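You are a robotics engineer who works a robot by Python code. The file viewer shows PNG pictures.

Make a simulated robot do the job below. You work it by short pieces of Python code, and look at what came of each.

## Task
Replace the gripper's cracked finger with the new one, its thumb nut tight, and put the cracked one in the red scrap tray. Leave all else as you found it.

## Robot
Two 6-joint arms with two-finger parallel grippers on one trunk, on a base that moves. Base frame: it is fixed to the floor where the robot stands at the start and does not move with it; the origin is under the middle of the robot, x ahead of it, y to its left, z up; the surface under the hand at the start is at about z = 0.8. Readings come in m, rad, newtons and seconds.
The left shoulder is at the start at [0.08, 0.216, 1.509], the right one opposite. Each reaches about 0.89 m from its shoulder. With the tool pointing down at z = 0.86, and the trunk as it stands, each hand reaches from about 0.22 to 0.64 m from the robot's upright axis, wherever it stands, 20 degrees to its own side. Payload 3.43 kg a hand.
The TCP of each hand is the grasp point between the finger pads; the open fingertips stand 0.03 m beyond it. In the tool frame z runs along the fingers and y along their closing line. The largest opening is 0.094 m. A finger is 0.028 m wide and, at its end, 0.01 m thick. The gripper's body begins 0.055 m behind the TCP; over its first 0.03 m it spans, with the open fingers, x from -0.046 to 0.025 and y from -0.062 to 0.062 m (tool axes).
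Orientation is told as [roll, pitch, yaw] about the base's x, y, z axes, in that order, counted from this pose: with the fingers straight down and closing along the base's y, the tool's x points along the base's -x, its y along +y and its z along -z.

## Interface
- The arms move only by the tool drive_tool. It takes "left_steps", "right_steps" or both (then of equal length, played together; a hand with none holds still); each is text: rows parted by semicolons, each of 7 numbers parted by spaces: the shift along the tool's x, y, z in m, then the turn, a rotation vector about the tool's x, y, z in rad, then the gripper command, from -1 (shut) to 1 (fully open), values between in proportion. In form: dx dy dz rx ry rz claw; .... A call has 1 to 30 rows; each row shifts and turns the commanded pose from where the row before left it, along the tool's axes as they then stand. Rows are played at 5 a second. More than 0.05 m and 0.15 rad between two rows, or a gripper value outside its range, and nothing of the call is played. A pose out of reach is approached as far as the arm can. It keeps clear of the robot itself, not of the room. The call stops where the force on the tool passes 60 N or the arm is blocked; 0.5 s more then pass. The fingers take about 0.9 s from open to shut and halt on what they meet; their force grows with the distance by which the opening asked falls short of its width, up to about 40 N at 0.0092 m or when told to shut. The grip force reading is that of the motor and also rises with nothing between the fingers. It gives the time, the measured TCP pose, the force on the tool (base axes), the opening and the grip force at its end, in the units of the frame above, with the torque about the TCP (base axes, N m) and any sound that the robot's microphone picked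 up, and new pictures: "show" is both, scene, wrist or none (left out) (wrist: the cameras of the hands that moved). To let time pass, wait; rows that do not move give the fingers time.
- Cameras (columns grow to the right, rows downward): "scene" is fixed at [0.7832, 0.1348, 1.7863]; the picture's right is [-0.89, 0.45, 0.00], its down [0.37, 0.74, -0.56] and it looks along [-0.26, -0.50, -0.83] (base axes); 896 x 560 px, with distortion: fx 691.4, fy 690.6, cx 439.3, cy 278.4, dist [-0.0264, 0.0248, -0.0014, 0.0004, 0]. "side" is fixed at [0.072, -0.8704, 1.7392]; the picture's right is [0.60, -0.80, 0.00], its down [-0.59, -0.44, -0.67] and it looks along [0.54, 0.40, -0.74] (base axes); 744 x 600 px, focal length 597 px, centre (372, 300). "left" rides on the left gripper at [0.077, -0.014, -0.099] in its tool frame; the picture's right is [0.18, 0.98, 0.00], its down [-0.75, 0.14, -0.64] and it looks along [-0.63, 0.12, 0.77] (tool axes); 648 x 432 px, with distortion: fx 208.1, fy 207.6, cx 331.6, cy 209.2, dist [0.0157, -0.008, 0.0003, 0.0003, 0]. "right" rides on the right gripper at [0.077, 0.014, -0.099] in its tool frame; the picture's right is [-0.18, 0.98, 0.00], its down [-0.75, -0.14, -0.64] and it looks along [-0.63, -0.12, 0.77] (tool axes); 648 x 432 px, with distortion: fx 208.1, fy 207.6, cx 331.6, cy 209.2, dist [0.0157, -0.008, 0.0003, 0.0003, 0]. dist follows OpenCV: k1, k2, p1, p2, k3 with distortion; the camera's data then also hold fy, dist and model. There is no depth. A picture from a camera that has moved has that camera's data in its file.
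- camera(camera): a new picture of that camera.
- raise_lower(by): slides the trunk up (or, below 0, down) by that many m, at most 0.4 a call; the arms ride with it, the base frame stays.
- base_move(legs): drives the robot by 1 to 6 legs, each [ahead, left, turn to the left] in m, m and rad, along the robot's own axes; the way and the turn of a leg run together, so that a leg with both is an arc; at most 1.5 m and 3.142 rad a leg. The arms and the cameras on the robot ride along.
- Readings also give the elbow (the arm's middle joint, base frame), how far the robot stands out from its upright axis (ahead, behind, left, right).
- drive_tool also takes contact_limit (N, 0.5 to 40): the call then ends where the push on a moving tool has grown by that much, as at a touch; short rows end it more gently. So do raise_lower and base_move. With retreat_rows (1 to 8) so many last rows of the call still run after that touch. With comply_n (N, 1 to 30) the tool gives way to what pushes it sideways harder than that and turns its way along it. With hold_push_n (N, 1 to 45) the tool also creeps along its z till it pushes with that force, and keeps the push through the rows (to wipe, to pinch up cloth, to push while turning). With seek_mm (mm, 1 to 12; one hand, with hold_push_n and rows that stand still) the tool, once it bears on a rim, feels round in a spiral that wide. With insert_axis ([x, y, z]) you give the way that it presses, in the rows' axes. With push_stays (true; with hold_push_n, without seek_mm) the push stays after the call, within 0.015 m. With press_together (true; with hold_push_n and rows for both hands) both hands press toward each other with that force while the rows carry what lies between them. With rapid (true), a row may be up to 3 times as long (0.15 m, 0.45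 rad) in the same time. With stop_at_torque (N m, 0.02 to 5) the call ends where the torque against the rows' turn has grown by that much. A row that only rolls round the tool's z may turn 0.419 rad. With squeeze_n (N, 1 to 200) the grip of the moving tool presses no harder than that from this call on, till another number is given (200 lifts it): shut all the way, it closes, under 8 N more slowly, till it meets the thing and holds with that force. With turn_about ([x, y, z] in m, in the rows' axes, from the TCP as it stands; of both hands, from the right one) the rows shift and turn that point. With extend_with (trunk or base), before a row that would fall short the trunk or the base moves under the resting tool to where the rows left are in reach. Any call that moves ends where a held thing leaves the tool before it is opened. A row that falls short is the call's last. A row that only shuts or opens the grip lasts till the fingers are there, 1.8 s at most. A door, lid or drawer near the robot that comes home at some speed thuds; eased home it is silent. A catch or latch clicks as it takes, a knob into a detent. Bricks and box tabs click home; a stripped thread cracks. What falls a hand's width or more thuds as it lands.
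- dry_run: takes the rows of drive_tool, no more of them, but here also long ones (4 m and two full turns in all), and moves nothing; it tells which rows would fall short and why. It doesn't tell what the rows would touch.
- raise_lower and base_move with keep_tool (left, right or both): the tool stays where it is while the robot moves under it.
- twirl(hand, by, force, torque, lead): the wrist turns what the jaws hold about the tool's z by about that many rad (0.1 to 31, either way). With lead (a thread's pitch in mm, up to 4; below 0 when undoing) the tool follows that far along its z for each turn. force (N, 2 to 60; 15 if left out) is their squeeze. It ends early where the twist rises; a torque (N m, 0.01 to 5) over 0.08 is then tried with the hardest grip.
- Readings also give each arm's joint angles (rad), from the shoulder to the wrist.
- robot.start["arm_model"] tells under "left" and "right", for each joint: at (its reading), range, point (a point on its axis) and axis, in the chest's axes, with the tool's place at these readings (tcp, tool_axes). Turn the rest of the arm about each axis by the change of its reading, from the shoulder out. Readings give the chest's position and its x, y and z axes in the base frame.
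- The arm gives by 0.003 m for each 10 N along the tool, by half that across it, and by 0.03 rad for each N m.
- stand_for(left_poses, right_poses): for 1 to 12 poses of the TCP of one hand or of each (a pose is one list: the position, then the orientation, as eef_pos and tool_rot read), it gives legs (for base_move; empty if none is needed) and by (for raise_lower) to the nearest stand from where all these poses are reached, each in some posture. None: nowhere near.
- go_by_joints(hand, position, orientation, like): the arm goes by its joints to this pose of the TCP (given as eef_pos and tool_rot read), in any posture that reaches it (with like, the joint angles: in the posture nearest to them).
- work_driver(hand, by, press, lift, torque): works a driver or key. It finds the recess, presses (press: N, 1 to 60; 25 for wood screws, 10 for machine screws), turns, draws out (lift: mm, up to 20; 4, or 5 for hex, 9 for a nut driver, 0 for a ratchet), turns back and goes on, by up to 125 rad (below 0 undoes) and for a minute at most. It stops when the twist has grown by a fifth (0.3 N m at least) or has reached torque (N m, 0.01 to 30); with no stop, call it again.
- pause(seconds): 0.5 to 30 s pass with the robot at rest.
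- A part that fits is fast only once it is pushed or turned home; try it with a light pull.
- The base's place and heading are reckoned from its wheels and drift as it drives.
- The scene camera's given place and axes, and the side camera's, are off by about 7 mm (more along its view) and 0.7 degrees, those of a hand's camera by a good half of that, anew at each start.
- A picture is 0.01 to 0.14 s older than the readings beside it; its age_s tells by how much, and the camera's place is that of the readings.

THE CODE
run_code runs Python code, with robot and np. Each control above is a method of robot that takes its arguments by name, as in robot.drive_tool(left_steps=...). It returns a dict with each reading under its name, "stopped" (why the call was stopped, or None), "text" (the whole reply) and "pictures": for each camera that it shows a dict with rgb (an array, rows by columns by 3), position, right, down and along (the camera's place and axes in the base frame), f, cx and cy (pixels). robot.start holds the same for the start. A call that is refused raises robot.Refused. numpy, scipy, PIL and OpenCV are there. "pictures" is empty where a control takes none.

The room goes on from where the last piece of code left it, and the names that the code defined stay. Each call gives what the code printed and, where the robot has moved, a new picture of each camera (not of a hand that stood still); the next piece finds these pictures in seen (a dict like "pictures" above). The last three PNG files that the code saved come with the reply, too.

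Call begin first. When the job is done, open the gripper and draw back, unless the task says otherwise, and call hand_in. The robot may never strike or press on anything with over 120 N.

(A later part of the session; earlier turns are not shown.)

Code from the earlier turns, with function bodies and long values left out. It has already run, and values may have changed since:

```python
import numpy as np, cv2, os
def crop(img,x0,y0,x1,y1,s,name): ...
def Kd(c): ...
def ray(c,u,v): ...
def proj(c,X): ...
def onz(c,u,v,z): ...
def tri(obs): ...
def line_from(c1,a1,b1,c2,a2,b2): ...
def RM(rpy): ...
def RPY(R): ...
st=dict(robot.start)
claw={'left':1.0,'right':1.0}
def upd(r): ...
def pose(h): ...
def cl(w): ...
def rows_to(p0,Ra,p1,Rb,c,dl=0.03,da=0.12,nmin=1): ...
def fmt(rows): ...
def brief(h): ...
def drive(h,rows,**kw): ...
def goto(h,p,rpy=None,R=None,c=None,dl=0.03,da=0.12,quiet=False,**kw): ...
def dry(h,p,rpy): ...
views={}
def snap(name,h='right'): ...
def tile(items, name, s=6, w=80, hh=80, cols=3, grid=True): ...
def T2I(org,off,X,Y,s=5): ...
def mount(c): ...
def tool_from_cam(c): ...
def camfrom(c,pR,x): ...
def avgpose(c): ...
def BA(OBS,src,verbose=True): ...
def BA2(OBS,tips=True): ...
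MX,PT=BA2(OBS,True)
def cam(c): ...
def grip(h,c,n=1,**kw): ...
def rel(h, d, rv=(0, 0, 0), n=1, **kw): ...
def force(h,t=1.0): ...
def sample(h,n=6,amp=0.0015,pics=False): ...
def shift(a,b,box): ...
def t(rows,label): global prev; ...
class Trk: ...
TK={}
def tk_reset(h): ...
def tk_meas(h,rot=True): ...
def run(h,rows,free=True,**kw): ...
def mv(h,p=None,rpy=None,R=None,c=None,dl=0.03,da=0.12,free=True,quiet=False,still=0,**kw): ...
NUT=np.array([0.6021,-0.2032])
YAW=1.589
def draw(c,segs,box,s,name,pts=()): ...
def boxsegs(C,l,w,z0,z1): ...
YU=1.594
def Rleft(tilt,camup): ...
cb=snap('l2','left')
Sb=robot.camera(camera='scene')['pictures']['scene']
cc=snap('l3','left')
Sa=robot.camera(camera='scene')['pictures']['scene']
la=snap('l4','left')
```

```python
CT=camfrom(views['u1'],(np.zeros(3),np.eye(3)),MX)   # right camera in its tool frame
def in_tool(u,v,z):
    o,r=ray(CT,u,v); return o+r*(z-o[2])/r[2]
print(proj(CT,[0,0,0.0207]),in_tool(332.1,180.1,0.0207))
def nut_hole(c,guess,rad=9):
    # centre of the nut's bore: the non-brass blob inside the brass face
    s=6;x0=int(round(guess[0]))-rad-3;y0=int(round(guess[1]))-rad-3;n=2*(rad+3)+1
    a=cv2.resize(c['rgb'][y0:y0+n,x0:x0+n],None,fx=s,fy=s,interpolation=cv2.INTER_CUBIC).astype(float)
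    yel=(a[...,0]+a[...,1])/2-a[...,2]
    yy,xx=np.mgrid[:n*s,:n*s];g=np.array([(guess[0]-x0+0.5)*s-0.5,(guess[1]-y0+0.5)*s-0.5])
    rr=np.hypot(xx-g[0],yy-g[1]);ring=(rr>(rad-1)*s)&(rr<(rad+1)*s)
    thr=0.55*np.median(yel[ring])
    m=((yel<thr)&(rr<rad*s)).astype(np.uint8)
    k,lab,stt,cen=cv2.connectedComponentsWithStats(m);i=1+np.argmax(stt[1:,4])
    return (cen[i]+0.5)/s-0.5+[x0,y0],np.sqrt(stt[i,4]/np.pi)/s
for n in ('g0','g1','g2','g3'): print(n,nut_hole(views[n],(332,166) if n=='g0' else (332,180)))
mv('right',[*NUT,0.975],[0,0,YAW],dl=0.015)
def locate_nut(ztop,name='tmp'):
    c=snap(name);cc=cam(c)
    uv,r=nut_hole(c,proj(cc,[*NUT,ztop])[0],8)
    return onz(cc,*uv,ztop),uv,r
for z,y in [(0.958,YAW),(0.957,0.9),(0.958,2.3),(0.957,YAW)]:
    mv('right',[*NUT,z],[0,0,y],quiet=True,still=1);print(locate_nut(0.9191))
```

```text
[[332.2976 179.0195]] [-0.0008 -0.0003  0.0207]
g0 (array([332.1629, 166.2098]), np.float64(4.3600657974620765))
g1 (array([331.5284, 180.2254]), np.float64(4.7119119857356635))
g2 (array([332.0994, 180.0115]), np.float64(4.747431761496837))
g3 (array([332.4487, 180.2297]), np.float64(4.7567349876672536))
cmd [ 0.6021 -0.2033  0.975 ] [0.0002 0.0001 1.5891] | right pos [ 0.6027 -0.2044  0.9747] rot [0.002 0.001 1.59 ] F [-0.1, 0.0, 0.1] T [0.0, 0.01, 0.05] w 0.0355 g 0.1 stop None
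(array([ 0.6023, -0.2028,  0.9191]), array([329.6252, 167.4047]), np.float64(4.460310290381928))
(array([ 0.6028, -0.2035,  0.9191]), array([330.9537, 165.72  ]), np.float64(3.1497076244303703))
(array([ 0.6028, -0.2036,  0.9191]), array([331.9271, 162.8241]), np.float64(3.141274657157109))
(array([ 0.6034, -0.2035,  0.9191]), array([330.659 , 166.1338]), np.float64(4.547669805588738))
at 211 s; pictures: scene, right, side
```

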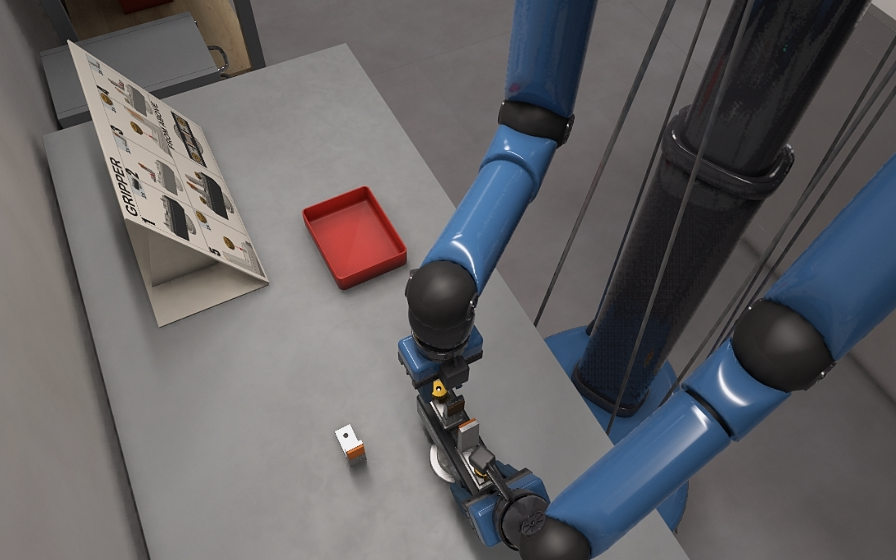

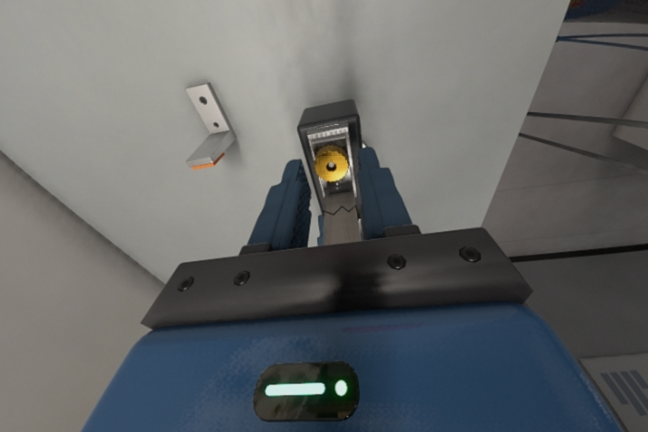

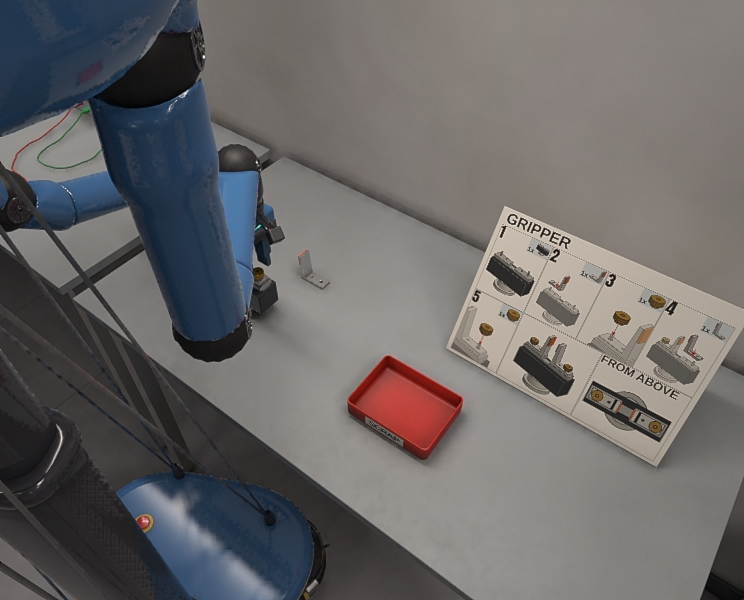

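```python
NUT=np.array([0.6028,-0.2032])
mv('right',[*NUT,0.9398],[0,0,YAW],dl=0.004,contact_limit=5)
c0=snap('w0');print(nut_hole(c0,(332,180)))
mv('right',[*NUT,0.9398],[0,0,0.8],contact_limit=5)
r=upd(robot.twirl(hand='right',by=-6.283,force=15,lead=-1.0));print(r['text'])
```

```text
cmd [ 0.6028 -0.2031  0.9399] [-0.      0.0001  1.5891] | right pos [ 0.6023 -0.2018  0.9405] rot [0.    0.002 1.591] F [0.5, -0.2, 0.0] T [-0.04, 0.01, 0.01] w 0.0355 g 0.1 stop None
(array([330.3731, 178.143 ]), np.float64(4.852431311859822))
cmd [ 0.6028 -0.2032  0.9399] [-0.0001  0.0003  0.8   ] | right pos [ 0.6019 -0.2023  0.9408] rot [-0.001  0.004  0.8  ] F [0.4, 0.3, -0.2] T [0.04, 0.01, 0.0] w 0.0355 g 0.1 stop None
time: 248.6
left_eef_pos: [0.601, -0.0697, 0.8643]
left_tool_rot: [0.0, 0.666, 1.594]
left_contact_force: [-0.4, -0.1, 0.6]
left_mean force: [-0.43, -0.06, 0.89]
left_ft_torque: [-0.09, -0.27, 0.01]
left_width: 0.0565
left_grasp_force: 16.2
left_joint angles: [-0.298, 0.3, 0.0, 0.915, 0.672, -1.374, 1.241]
left_elbow: [0.3132, 0.0083, 1.17]
right_eef_pos: [0.6027, -0.2034, 0.9421]
right_tool_rot: [-0.006, 0.0, 0.801]
right_contact_force: [0.7, -0.9, -0.1]
right_mean force: [-0.11, -0.08, 0.35]
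right_ft_torque: [0.01, -0.01, -0.02]
right_width: 0.0382
right_grasp_force: 0.1
right_joint angles: [-0.236, -0.14, 0.0, 1.841, -0.007, -1.7, -0.106]
right_elbow: [0.3567, -0.4068, 1.1434]
trunk travel left (down, up): [-0.838, 0.002]
robot x, y, heading: [0.2051, -0.2405, 0.46]
stands out: [0.536, 0.397, 0.365, 0.346]
chest position: [0.2007, -0.2406, 1.506]
chest axes: [[0.8962, 0.4437, 0.0], [-0.4437, 0.8962, 0.0], [0.0, 0.0, 1.0]]
fingers rolled: -6.283
strokes: 4
at 249 s; pictures: scene, right, side
```

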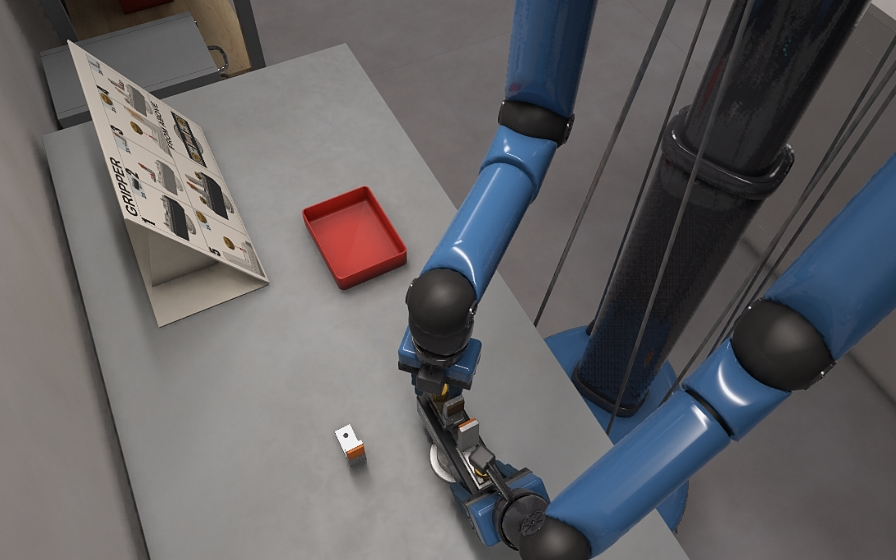

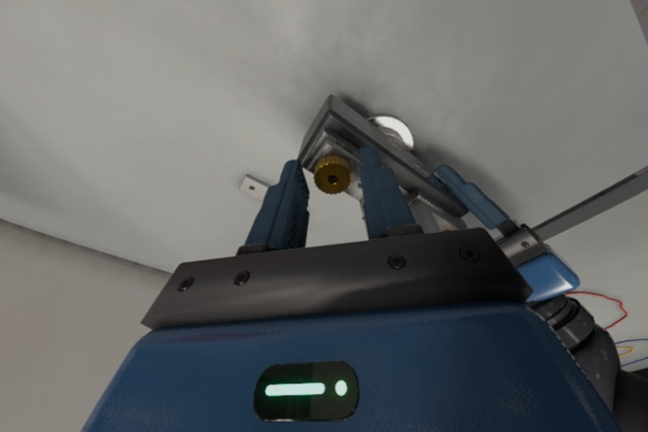

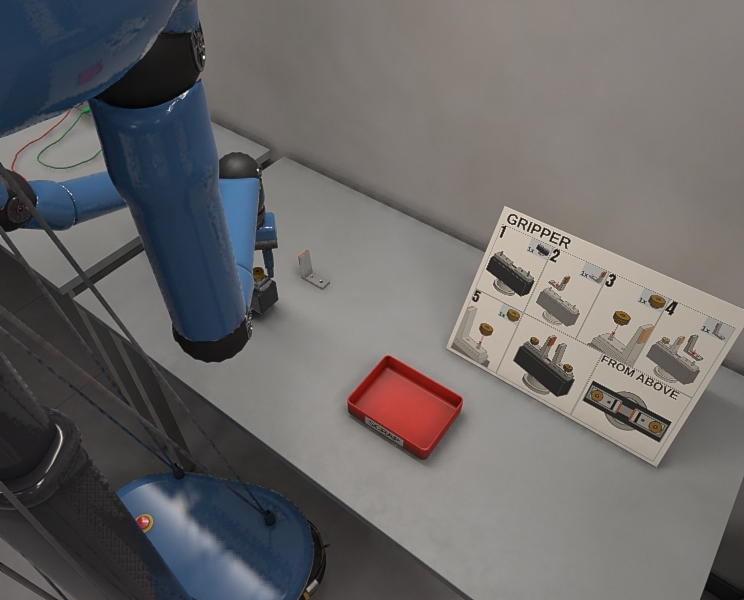

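```python
def summ(r):
    print('\n'.join(l for l in r['text'].split('\n') if not any(l.startswith(k) for k in ('chest','trunk','robot x','stands','left_joint','left_elbow','right_elbow','right_joint'))))
TK['right'].p[2]+=0.001
r=upd(robot.twirl(hand='right',by=-12.566,force=15,lead=-1.0));summ(r)
turned=0.28+6.283+abs(r.get('fingers rolled',12.566))
TK['right'].p[2]+=0.002;TK['right'].vp+=0.0004**2
mv('right',None,[0,0,YAW],contact_limit=5,still=1)
c1=snap('w1');print(nut_hole(c1,(332,180)),st['right_eef_pos'])
tile([(c0,(332,165)),(c1,(332,165))],'a.png',s=7,w=100,hh=110,cols=2)
```

```text
time: 310.1
left_eef_pos: [0.601, -0.0695, 0.8643]
left_tool_rot: [0.0, 0.666, 1.594]
left_contact_force: [0.5, 0.7, 0.8]
left_mean force: [-0.45, 0.53, 0.76]
left_ft_torque: [-0.18, 0.05, -0.05]
left_width: 0.0565
left_grasp_force: 16.5
right_eef_pos: [0.6033, -0.2022, 0.9426]
right_tool_rot: [-0.013, -0.003, 0.812]
right_contact_force: [0.0, 0.0, 0.2]
right_mean force: [-0.12, -0.54, 0.27]
right_ft_torque: [0.02, 0.0, 0.04]
right_width: 0.0382
right_grasp_force: 0.1
fingers rolled: -12.566
strokes: 6
cmd [ 0.6029 -0.2029  0.9427] [-0.0008  0.0003  1.59  ] | right pos [ 0.6037 -0.2019  0.9422] rot [-0.012  0.005  1.604] F [0.0, -0.4, -0.2] T [-0.03, 0.01, -0.01] w 0.0359 g 0.1 stop None
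(array([332.7615, 178.9467]), np.float64(4.634336562672481)) [0.6037, -0.2019, 0.9422]
at 312 s; pictures: scene, right, side, a.png
```

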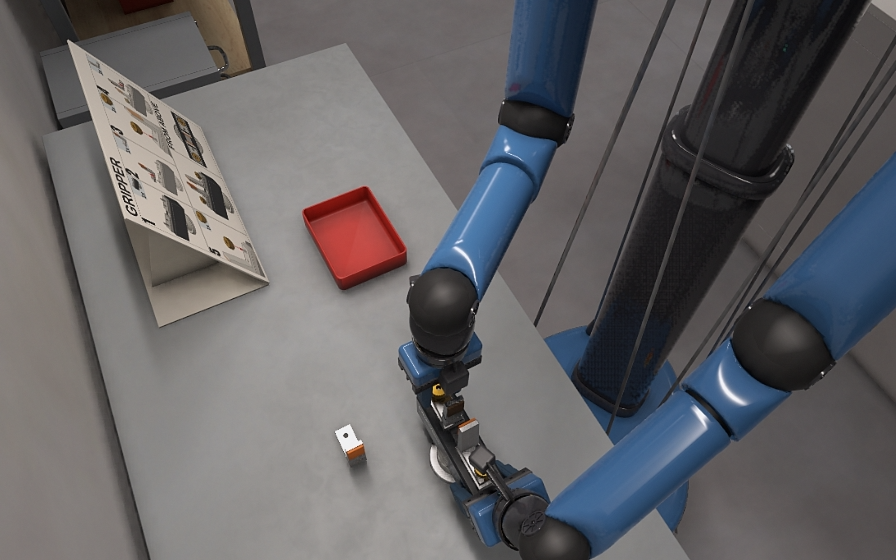

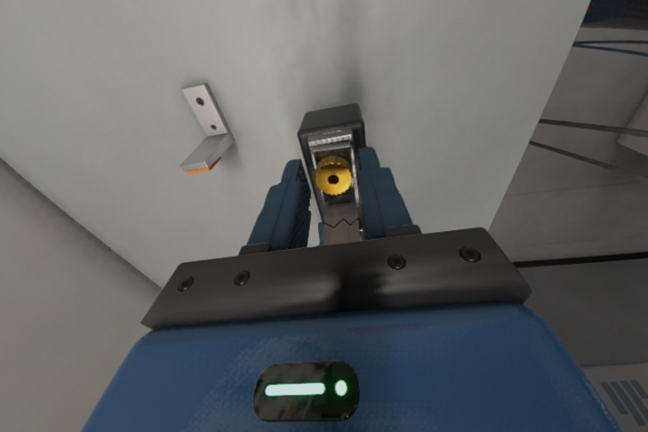

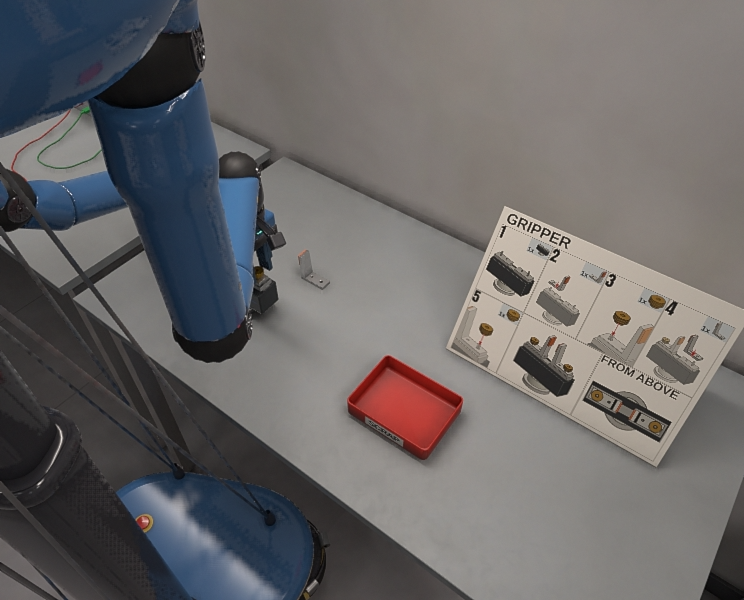

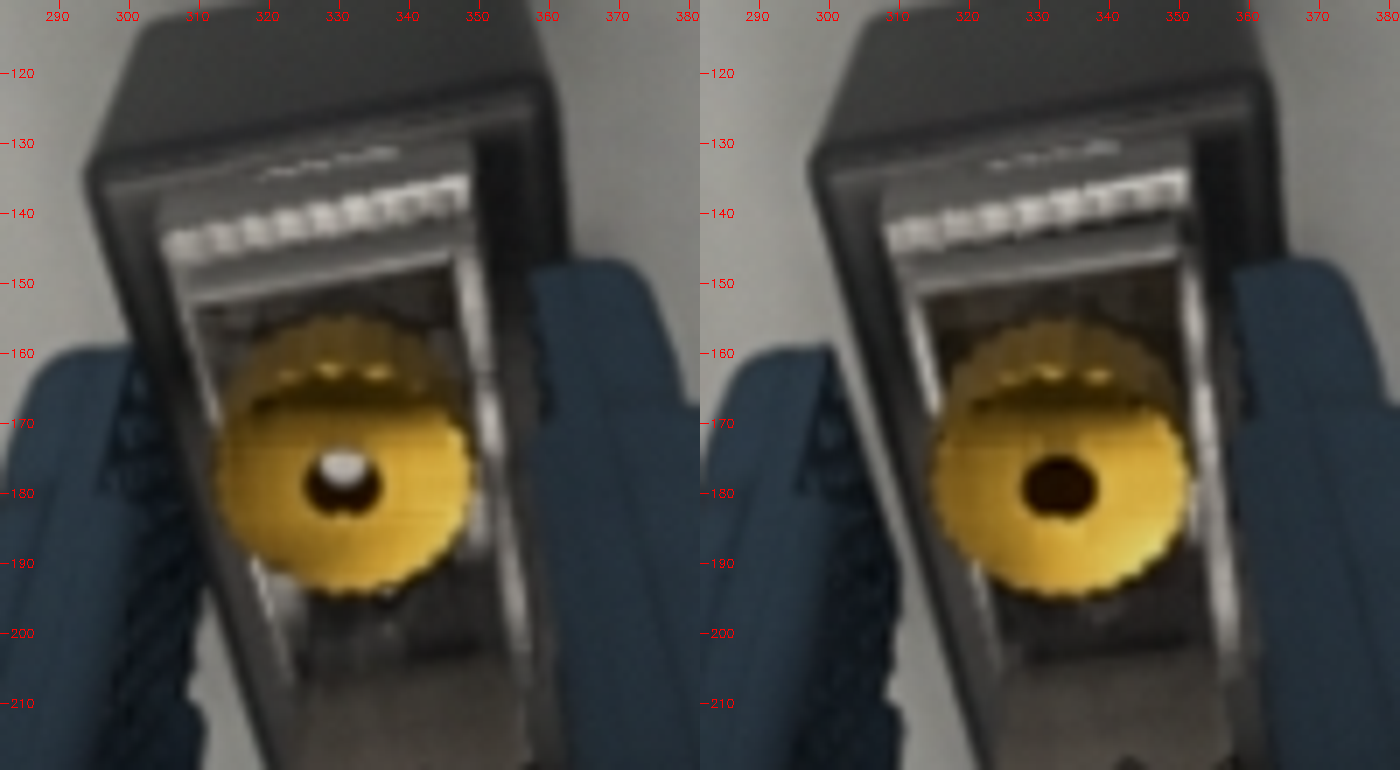

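```python
def resync(h,n=3,amp=0.05):
    # forget the tracked pose and find it again from a few small rolls (jaws open or free)
    tk_reset(h)
    for i in range(n):
        run(h,[[0,0,0,0,0,amp*(1 if i%2==0 else -1)*(1 if i==0 else 2),claw[h]],[0,0,0,0,0,0,claw[h]]])
resync('right')
zc=0.9398+turned/6.283*0.001
mv('right',[*NUT,zc],[0,0,0.55],contact_limit=5)
r=upd(robot.twirl(hand='right',by=-18.85,force=15,lead=-1.0));summ(r)
turned+=abs(r['fingers rolled']);print(turned/6.283)
```

```text
cmd [ 0.6028 -0.2035  0.9429] [-0.0014  0.0006  0.5494] | right pos [ 0.6026 -0.2049  0.9429] rot [-0.007  0.003  0.547] F [0.0, 0.0, -1.6] T [-0.01, 0.0, 0.0] w 0.0359 g 0.0 stop None
time: 350.8
left_eef_pos: [0.601, -0.0696, 0.8642]
left_tool_rot: [0.0, 0.666, 1.594]
left_contact_force: [-0.8, 1.0, 1.6]
left_ft_torque: [0.16, 0.17, 0.05]
left_width: 0.0565
left_grasp_force: 15.7
right_eef_pos: [0.6026, -0.2029, 0.9487]
right_tool_rot: [0.0, 0.001, -2.942]
right_contact_force: [-0.3, -0.9, -0.4]
right_ft_torque: [0.0, -0.01, -0.03]
right_width: 0.0237
right_grasp_force: 11.8
fingers rolled: -9.076
strokes: 4
stopped: it has come off its thread and is still held
4.489097564857552
at 351 s; pictures: scene, right, side
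```

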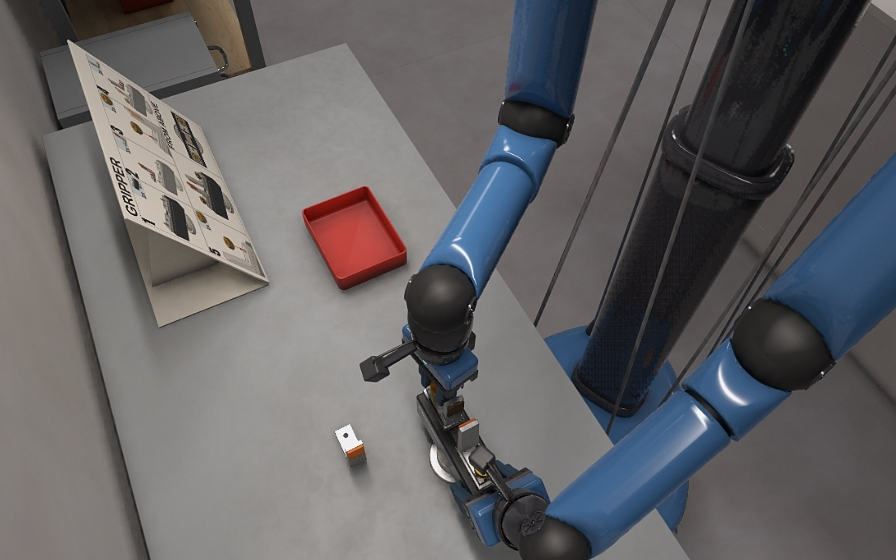

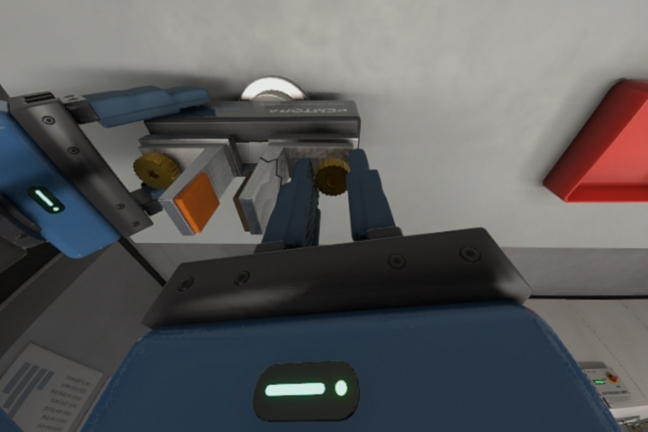

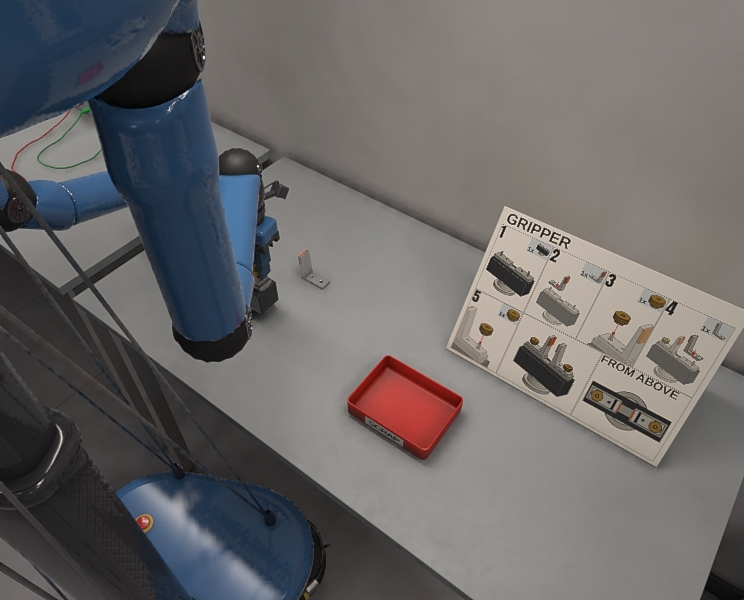

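```python
tk_reset('right');claw['right']=-1
ca=snap('x0')
run('right',[[0,0,-0.002,0,0,0,-1]]*9,squeeze_n=20,contact_limit=5);brief('right')
cb=snap('x1')
mv('right',[NUT[0],NUT[1]-0.005,0.975],[0,0,2.5])
mv('right',[NUT[0],NUT[1]-0.005,0.975],[0,0,YAW])
cc=snap('x2');print(nut_hole(cc,(332,180)))
tile([(ca,(332,165)),(cb,(332,165)),(cc,(332,165))],'a.png',s=5,w=100,hh=110,cols=3)
```

```text
right pos [ 0.6046 -0.2054  0.9667] rot [ 0.     0.002 -2.942] F [0.1, -0.1, -0.7] T [-0.01, -0.01, 0.01] w 0.0234 g 19.2 stop None
cmd [ 0.603  -0.2082  0.9749] [-0.0007 -0.0003  2.499 ] | right pos [ 0.6033 -0.2082  0.9748] rot [-0.002 -0.001  2.497] F [-0.1, 0.1, -0.1] T [0.02, 0.0, -0.01] w 0.0234 g 19.0 stop None
cmd [ 0.6029 -0.2082  0.9752] [-0.0005  0.0008  1.59  ] | right pos [ 0.603  -0.2083  0.9757] rot [-0.002  0.003  1.593] F [0.2, -0.4, 0.0] T [0.02, 0.0, 0.0] w 0.0234 g 18.9 stop None
(array([332.0191, 180.8698]), np.float64(4.477128643259642))
at 357 s; pictures: scene, right, side, a.png
```

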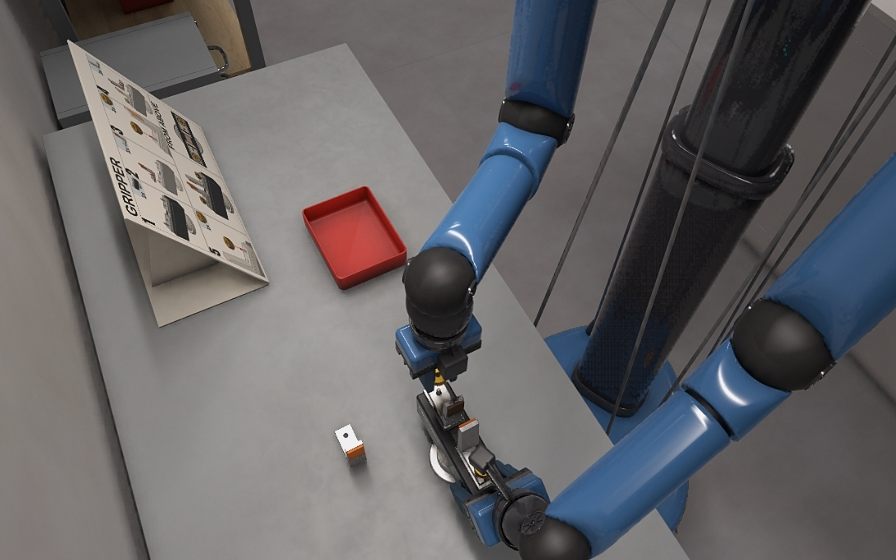

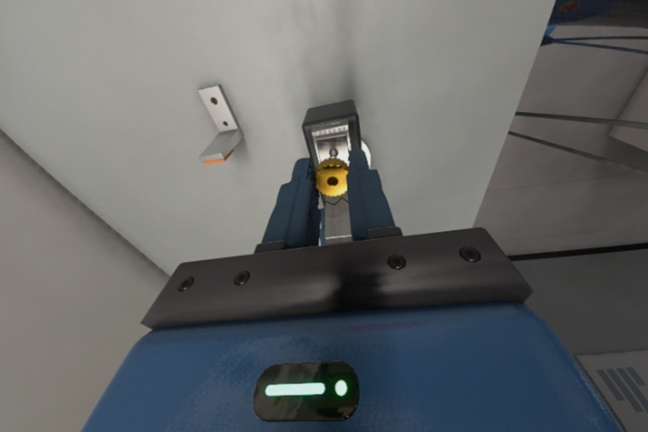

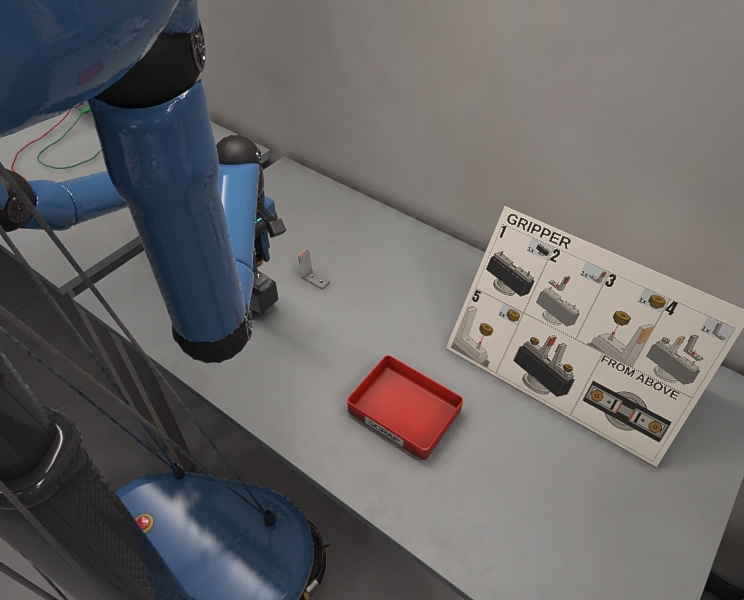

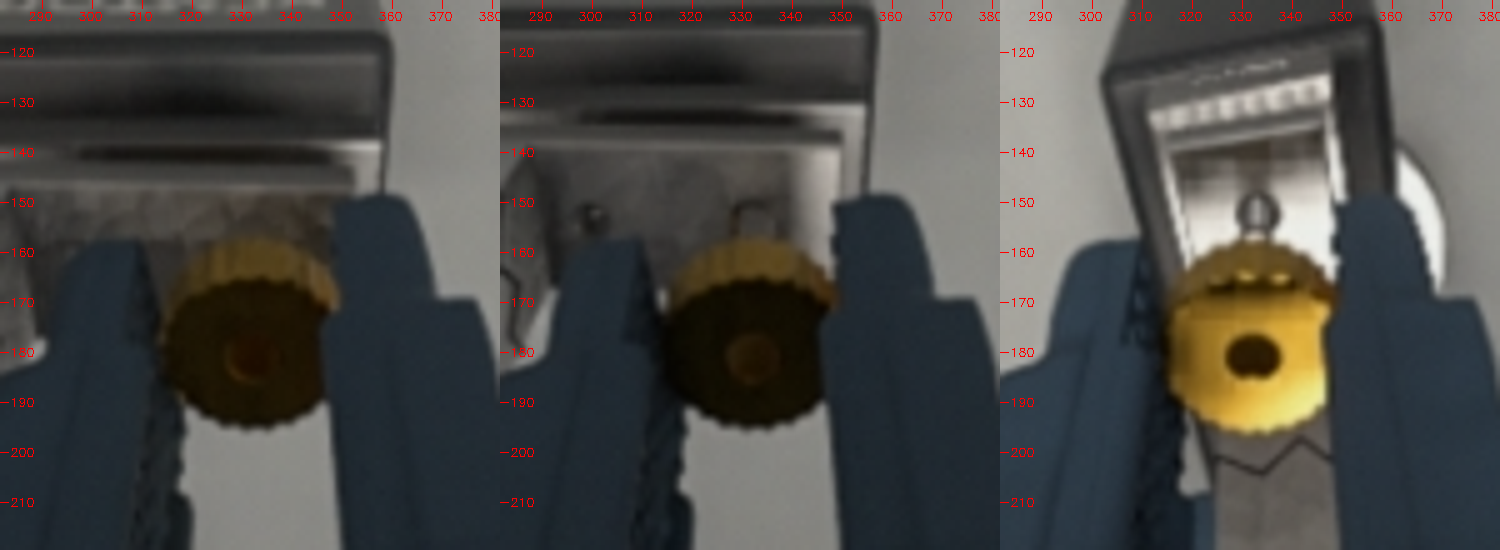

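```python
NP_=np.array([0.68,-0.30])
mv('right',[0.63,-0.27,0.975],[0,0,YAW],quiet=True)
mv('right',[*NP_,0.93],[0,0,YAW],quiet=True)
mv('right',[*NP_,0.845],[0,0,YAW],dl=0.02)
mv('right',[*NP_,0.830],dl=0.0008,contact_limit=2.5,free=False)
print(force('right'))
ca=snap('x3');znut_table=TK['right'].p[2]
tile([(cc,(332,165)),(ca,(332,165))],'a.png',s=5,w=100,hh=110,cols=2)
```

```text
cmd [ 0.68   -0.3     0.8451] [-0.     -0.0007  1.5883] | right pos [ 0.6801 -0.3001  0.8454] rot [ 0.    -0.005  1.584] F [0.7, -0.1, 0.2] T [0.03, 0.03, -0.02] w 0.0234 g 19.4 stop None
STOP stopped in row 17 (right hand): the force on the tool changed by as much as was asked; the commanded pose now lies on the row's line, as far along as the tool got
cmd [ 0.68   -0.3     0.8326] [-0.     -0.0007  1.5883] | right pos [ 0.6801 -0.2987  0.8326] rot [ 0.    -0.005  1.584] F [0.7, -0.4, -0.1] T [0.0, 0.02, 0.01] w 0.0234 g 19.3 stop stopped in row 17 (right hand): the force on the tool changed by as much as was asked; the commanded pose now lies on the row's line, as far along as the tool got
(array([ 0.2, -0.1,  1.7]), array([-0.03, -0.03, -0.03]))
at 365 s; pictures: scene, right, side, a.png
```

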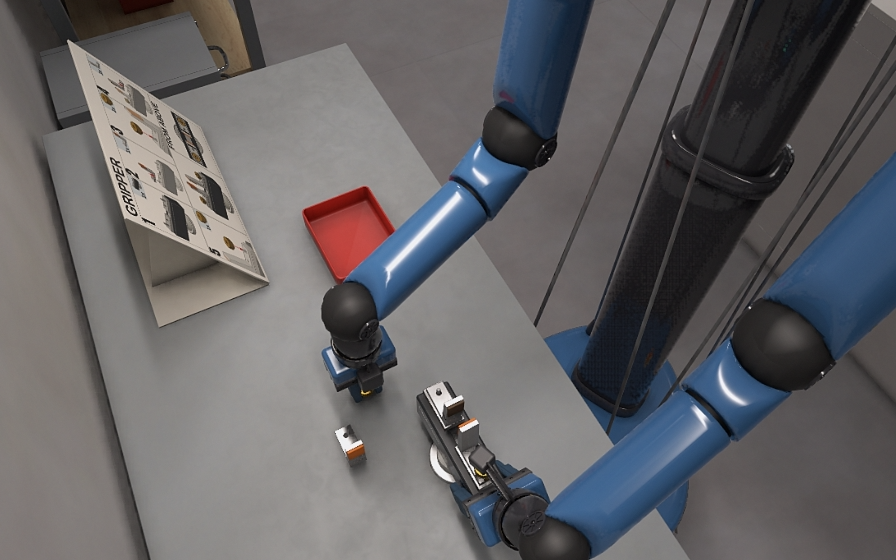

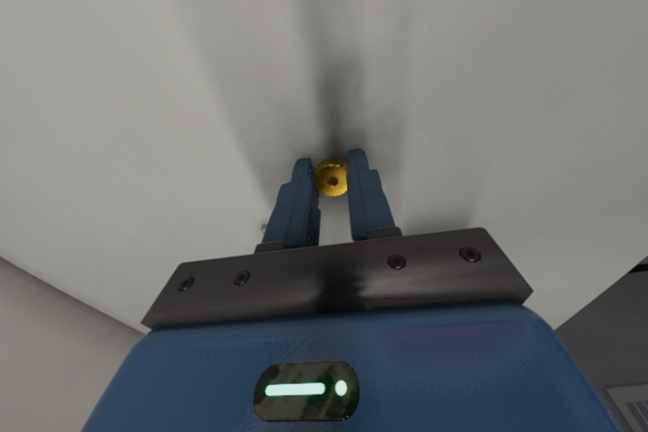

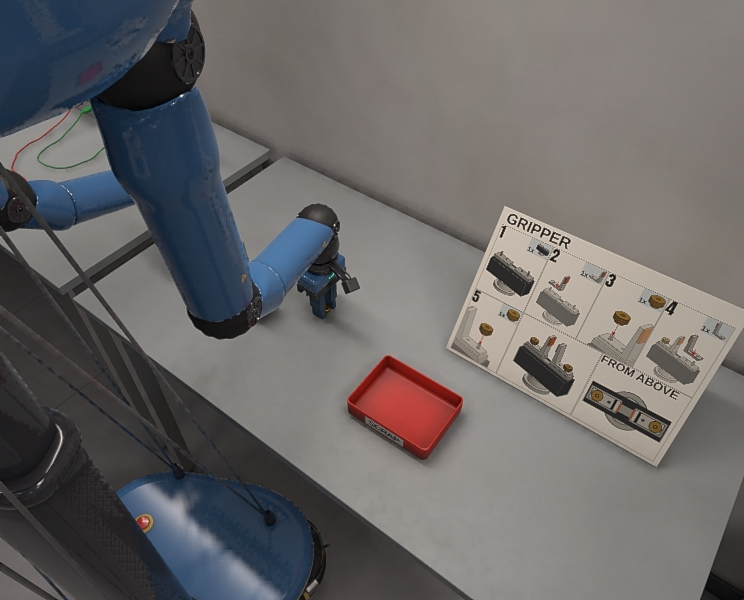

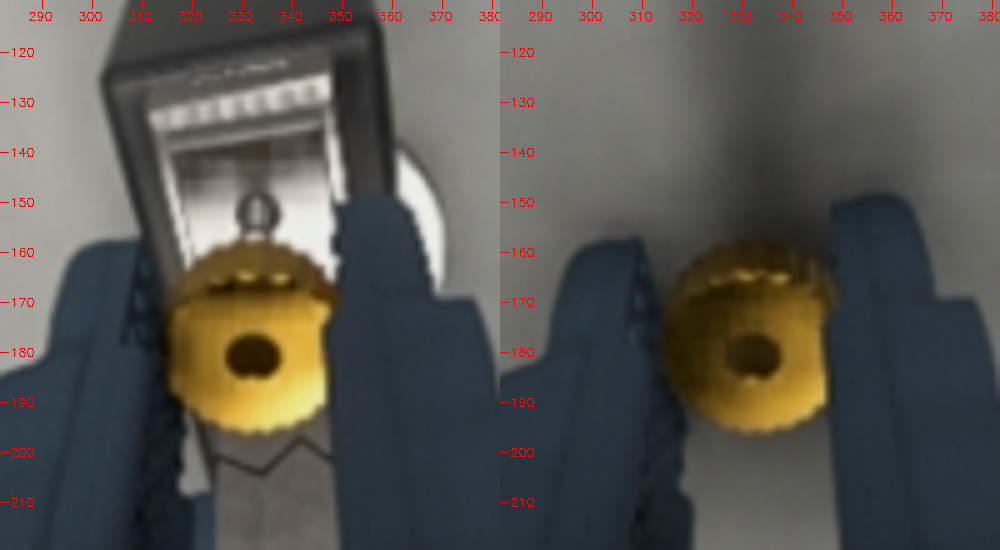

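```python
grip('right',cl(0.04),3)
ca=snap('x4')
mv('right',[*NP_,0.86],dl=0.01);cb=snap('x5')
mv('right',[0.66,-0.28,0.98],quiet=True)
mv('right',[0.6025,-0.215,0.985],[0,0,YU],c=cl(0.045))
cc=snap('o0')
tile([(ca,(332,165)),(cb,(332,165)),(cc,(332,165))],'a.png',s=5,w=100,hh=130,cols=3)
```

```text
right pos [ 0.6803 -0.2987  0.8324] rot [ 0.001 -0.004  1.594] F [0.0, 0.2, -1.2] T [-0.01, -0.02, 0.03] w 0.0404 g 0.0 stop None
cmd [ 0.6801 -0.3     0.8608] [ 0.0001 -0.0011  1.589 ] | right pos [ 0.681  -0.2999  0.8617] rot [ 0.001 -0.004  1.594] F [0.0, -0.8, -0.6] T [0.0, 0.02, 0.02] w 0.0404 g 0.0 stop None
cmd [ 0.6026 -0.2149  0.9851] [-0.0005  0.      1.5938] | right pos [ 0.6029 -0.214   0.9852] rot [-0.005  0.     1.592] F [-0.1, -0.9, -0.3] T [0.0, 0.0, 0.0] w 0.0444 g 0.2 stop None
at 370 s; pictures: scene, right, side, a.png
```

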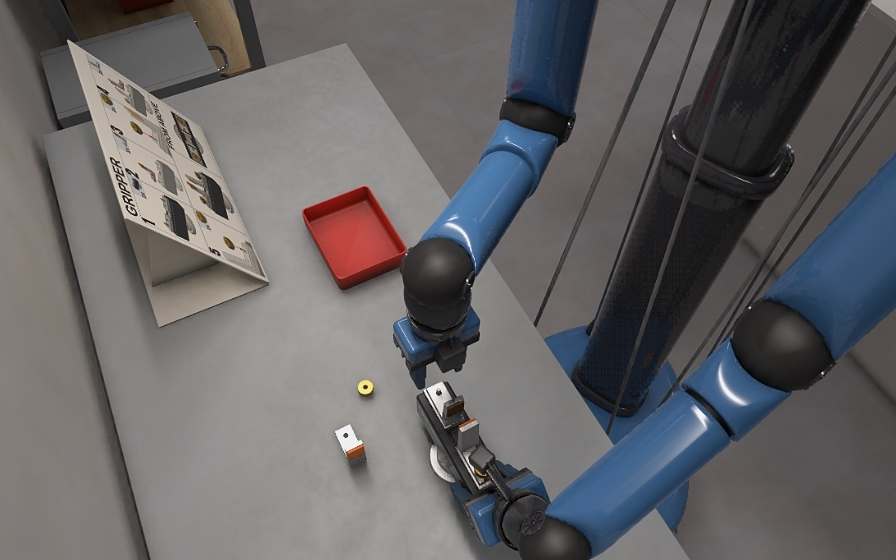

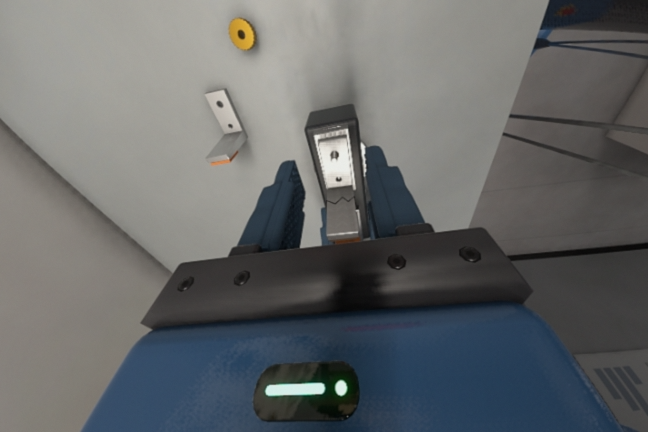

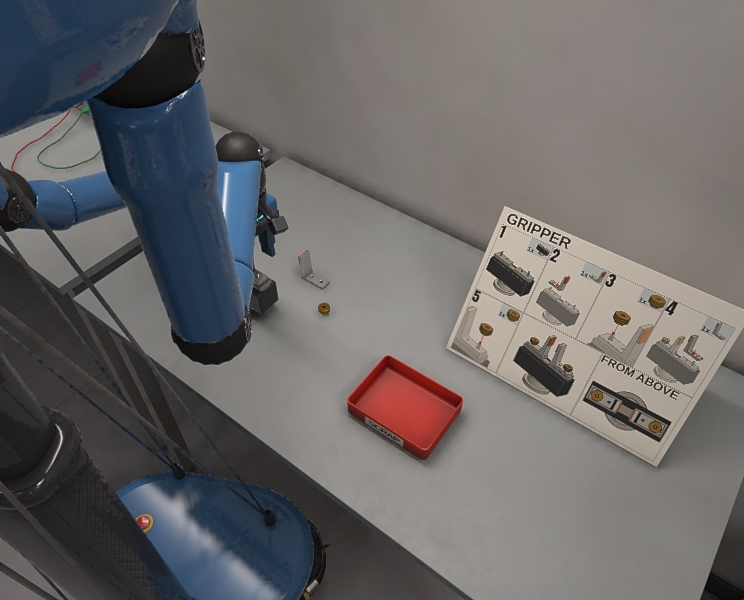

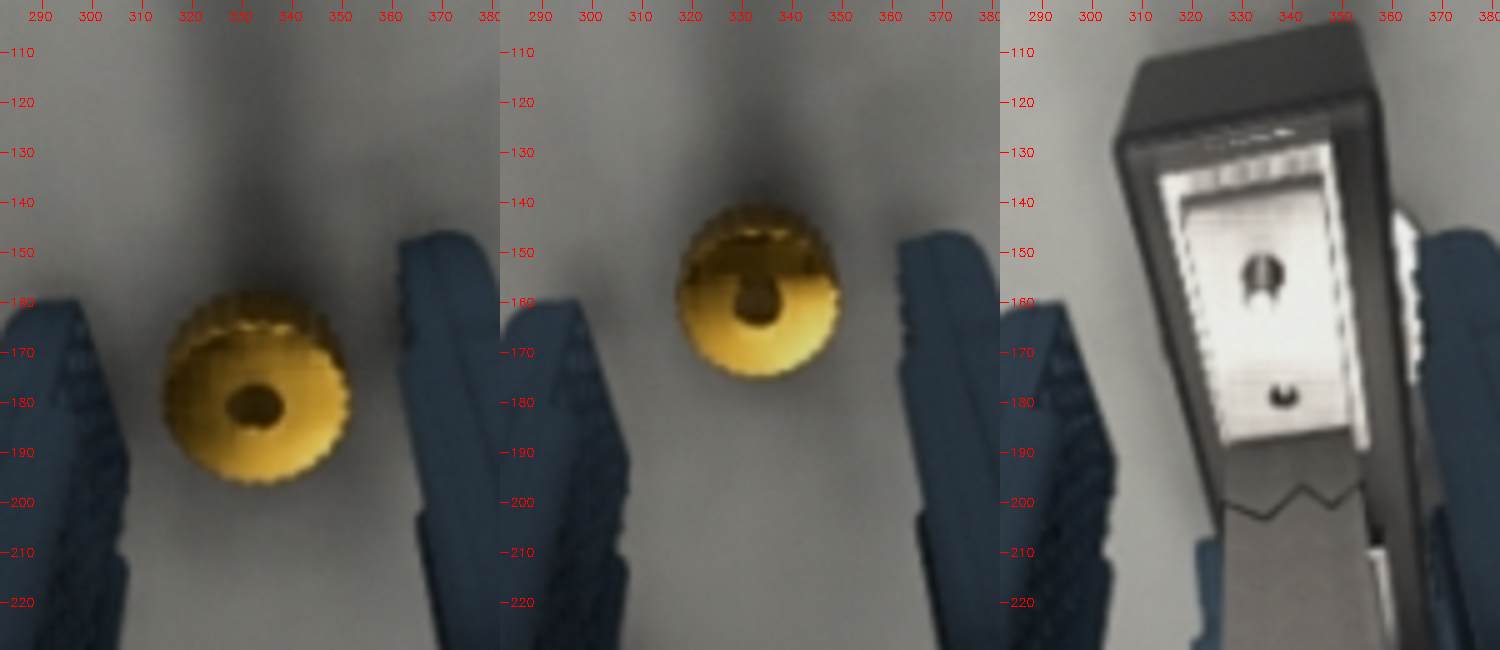

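```python
axu=np.array([np.cos(YU),np.sin(YU)])
BL=NUT+axu*0.0395
mv('right',[*BL,0.985],[0,0,YU],dl=0.01,contact_limit=4)
mv('right',[*BL,0.955],[0,0,YU],dl=0.01,contact_limit=4,still=1)
ca=snap('o1');print(force('right'))
grip('right',-1,4,squeeze_n=15)
print(force('right'),st['left_contact_force'])
cb=snap('o2')
tile([(ca,(332,150)),(cb,(332,150))],'a.png',s=7,w=100,hh=130,cols=2)
```

```text
cmd [ 0.6019 -0.1637  0.985 ] [ 0.0001 -0.0004  1.594 ] | right pos [ 0.6019 -0.1638  0.9848] rot [ 0.001 -0.004  1.594] F [-0.6, 0.0, 0.6] T [0.01, 0.05, 0.01] w 0.0444 g 0.1 stop None
cmd [ 0.602  -0.1637  0.955 ] [0.0003 0.0005 1.5938] | right pos [ 0.6026 -0.1634  0.9552] rot [0.004 0.006 1.592] F [0.3, -0.3, -0.3] T [0.0, -0.03, -0.03] w 0.0444 g 0.0 stop None
(array([-0.1, -0.3,  0.1]), array([-0.02, -0.01, -0.01]))
right pos [ 0.6013 -0.1634  0.9549] rot [ 0.001 -0.003  1.593] F [-1.2, -0.7, 0.1] T [-0.02, 0.0, 0.0] w 0.0259 g 11.8 stop None
(array([-1. ,  0.8,  0.9]), array([-0.04,  0.01, -0.02])) [-0.5, 0.9, 0.0]
at 378 s; pictures: scene, right, side, a.png
```

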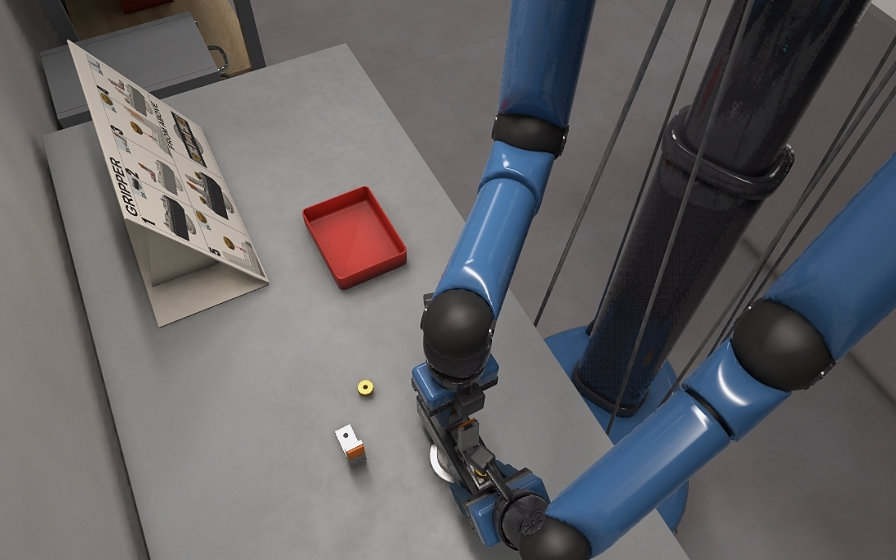

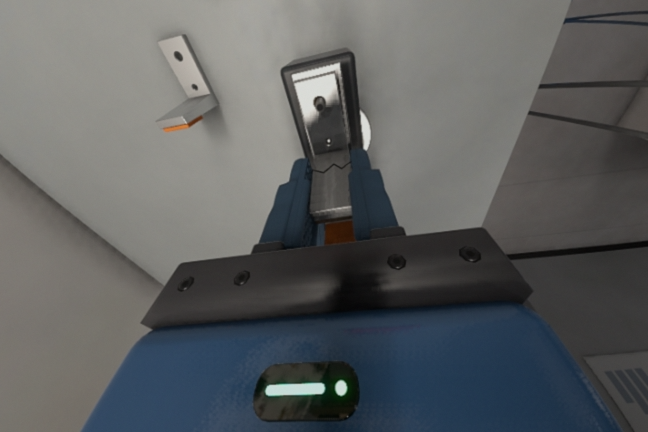

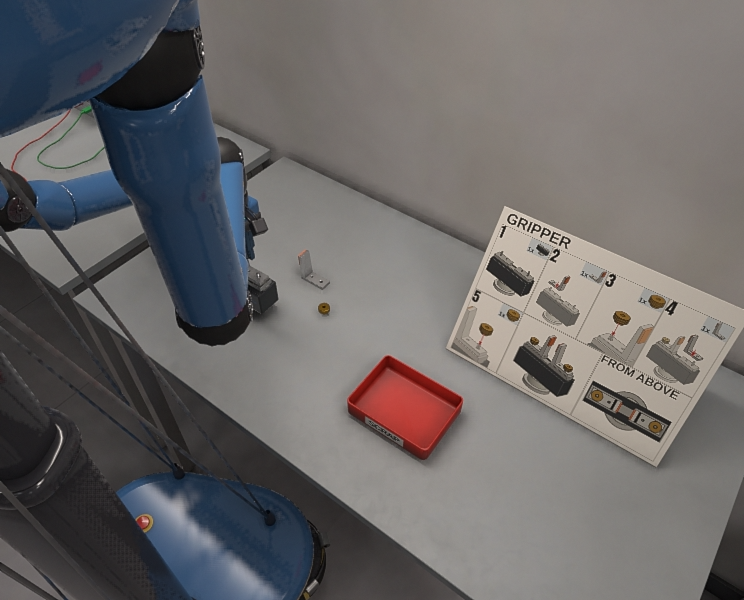

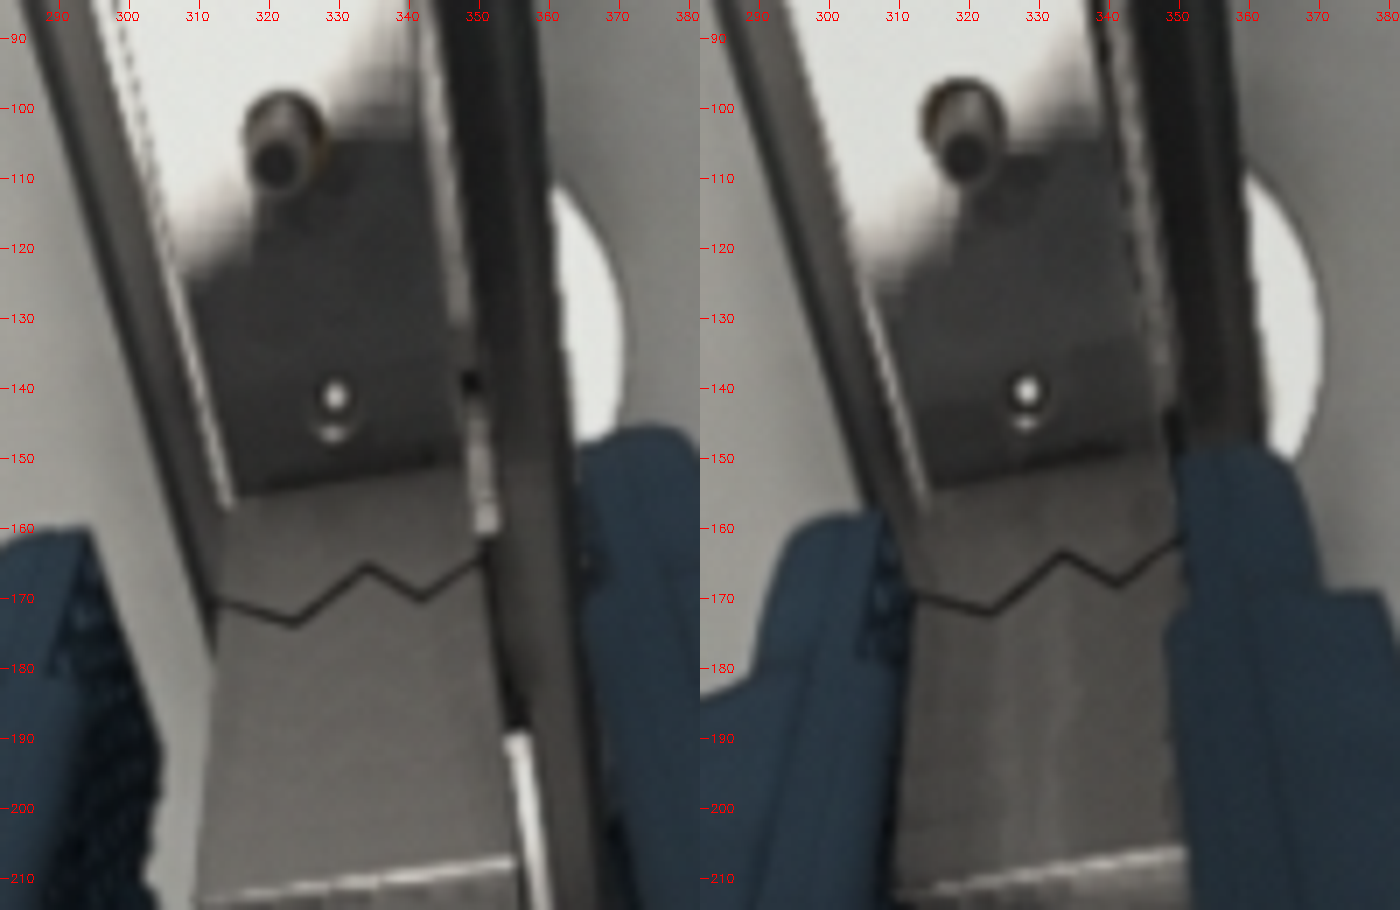

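```python
grip('right',-1,2,squeeze_n=22)
cs=[snap('o3')]
for i,z in enumerate((0.962,0.969,0.976,0.985)):
    r=mv('right',[*BL,z],dl=0.002,contact_limit=6,still=2)
    cs.append(snap('o%d'%(4+i)))
    if r['stopped']: break
tile([(c,(325,115)) for c in cs],'a.png',s=5,w=100,hh=130,cols=3)
```

```text
right pos [ 0.6013 -0.1633  0.9546] rot [0.002 0.004 1.591] F [0.1, -0.1, 0.9] T [-0.03, 0.0, 0.02] w 0.0259 g 19.4 stop None
cmd [ 0.6019 -0.1637  0.962 ] [0.0003 0.0005 1.5938] | right pos [ 0.6024 -0.1636  0.9621] rot [0.004 0.002 1.591] F [-0.9, 0.2, 0.2] T [-0.04, 0.06, -0.06] w 0.0259 g 19.6 stop None
cmd [ 0.602  -0.1636  0.9689] [0.0003 0.0005 1.5938] | right pos [ 0.6037 -0.1626  0.9683] rot [0.004 0.002 1.591] F [0.0, -0.8, -1.4] T [-0.01, 0.04, -0.02] w 0.0259 g 19.6 stop None
cmd [ 0.6019 -0.1638  0.976 ] [0.0003 0.0005 1.5938] | right pos [ 0.602  -0.1642  0.9762] rot [0.001 0.002 1.592] F [-0.4, -0.1, 0.1] T [-0.01, 0.01, -0.02] w 0.0259 g 18.9 stop None
cmd [ 0.6019 -0.1636  0.9849] [0.0003 0.0005 1.5938] | right pos [ 0.6022 -0.162   0.9839] rot [0.001 0.002 1.592] F [-1.1, -0.8, -0.7] T [0.02, 0.03, -0.03] w 0.0259 g 19.5 stop None
at 385 s; pictures: scene, right, side, a.png
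```

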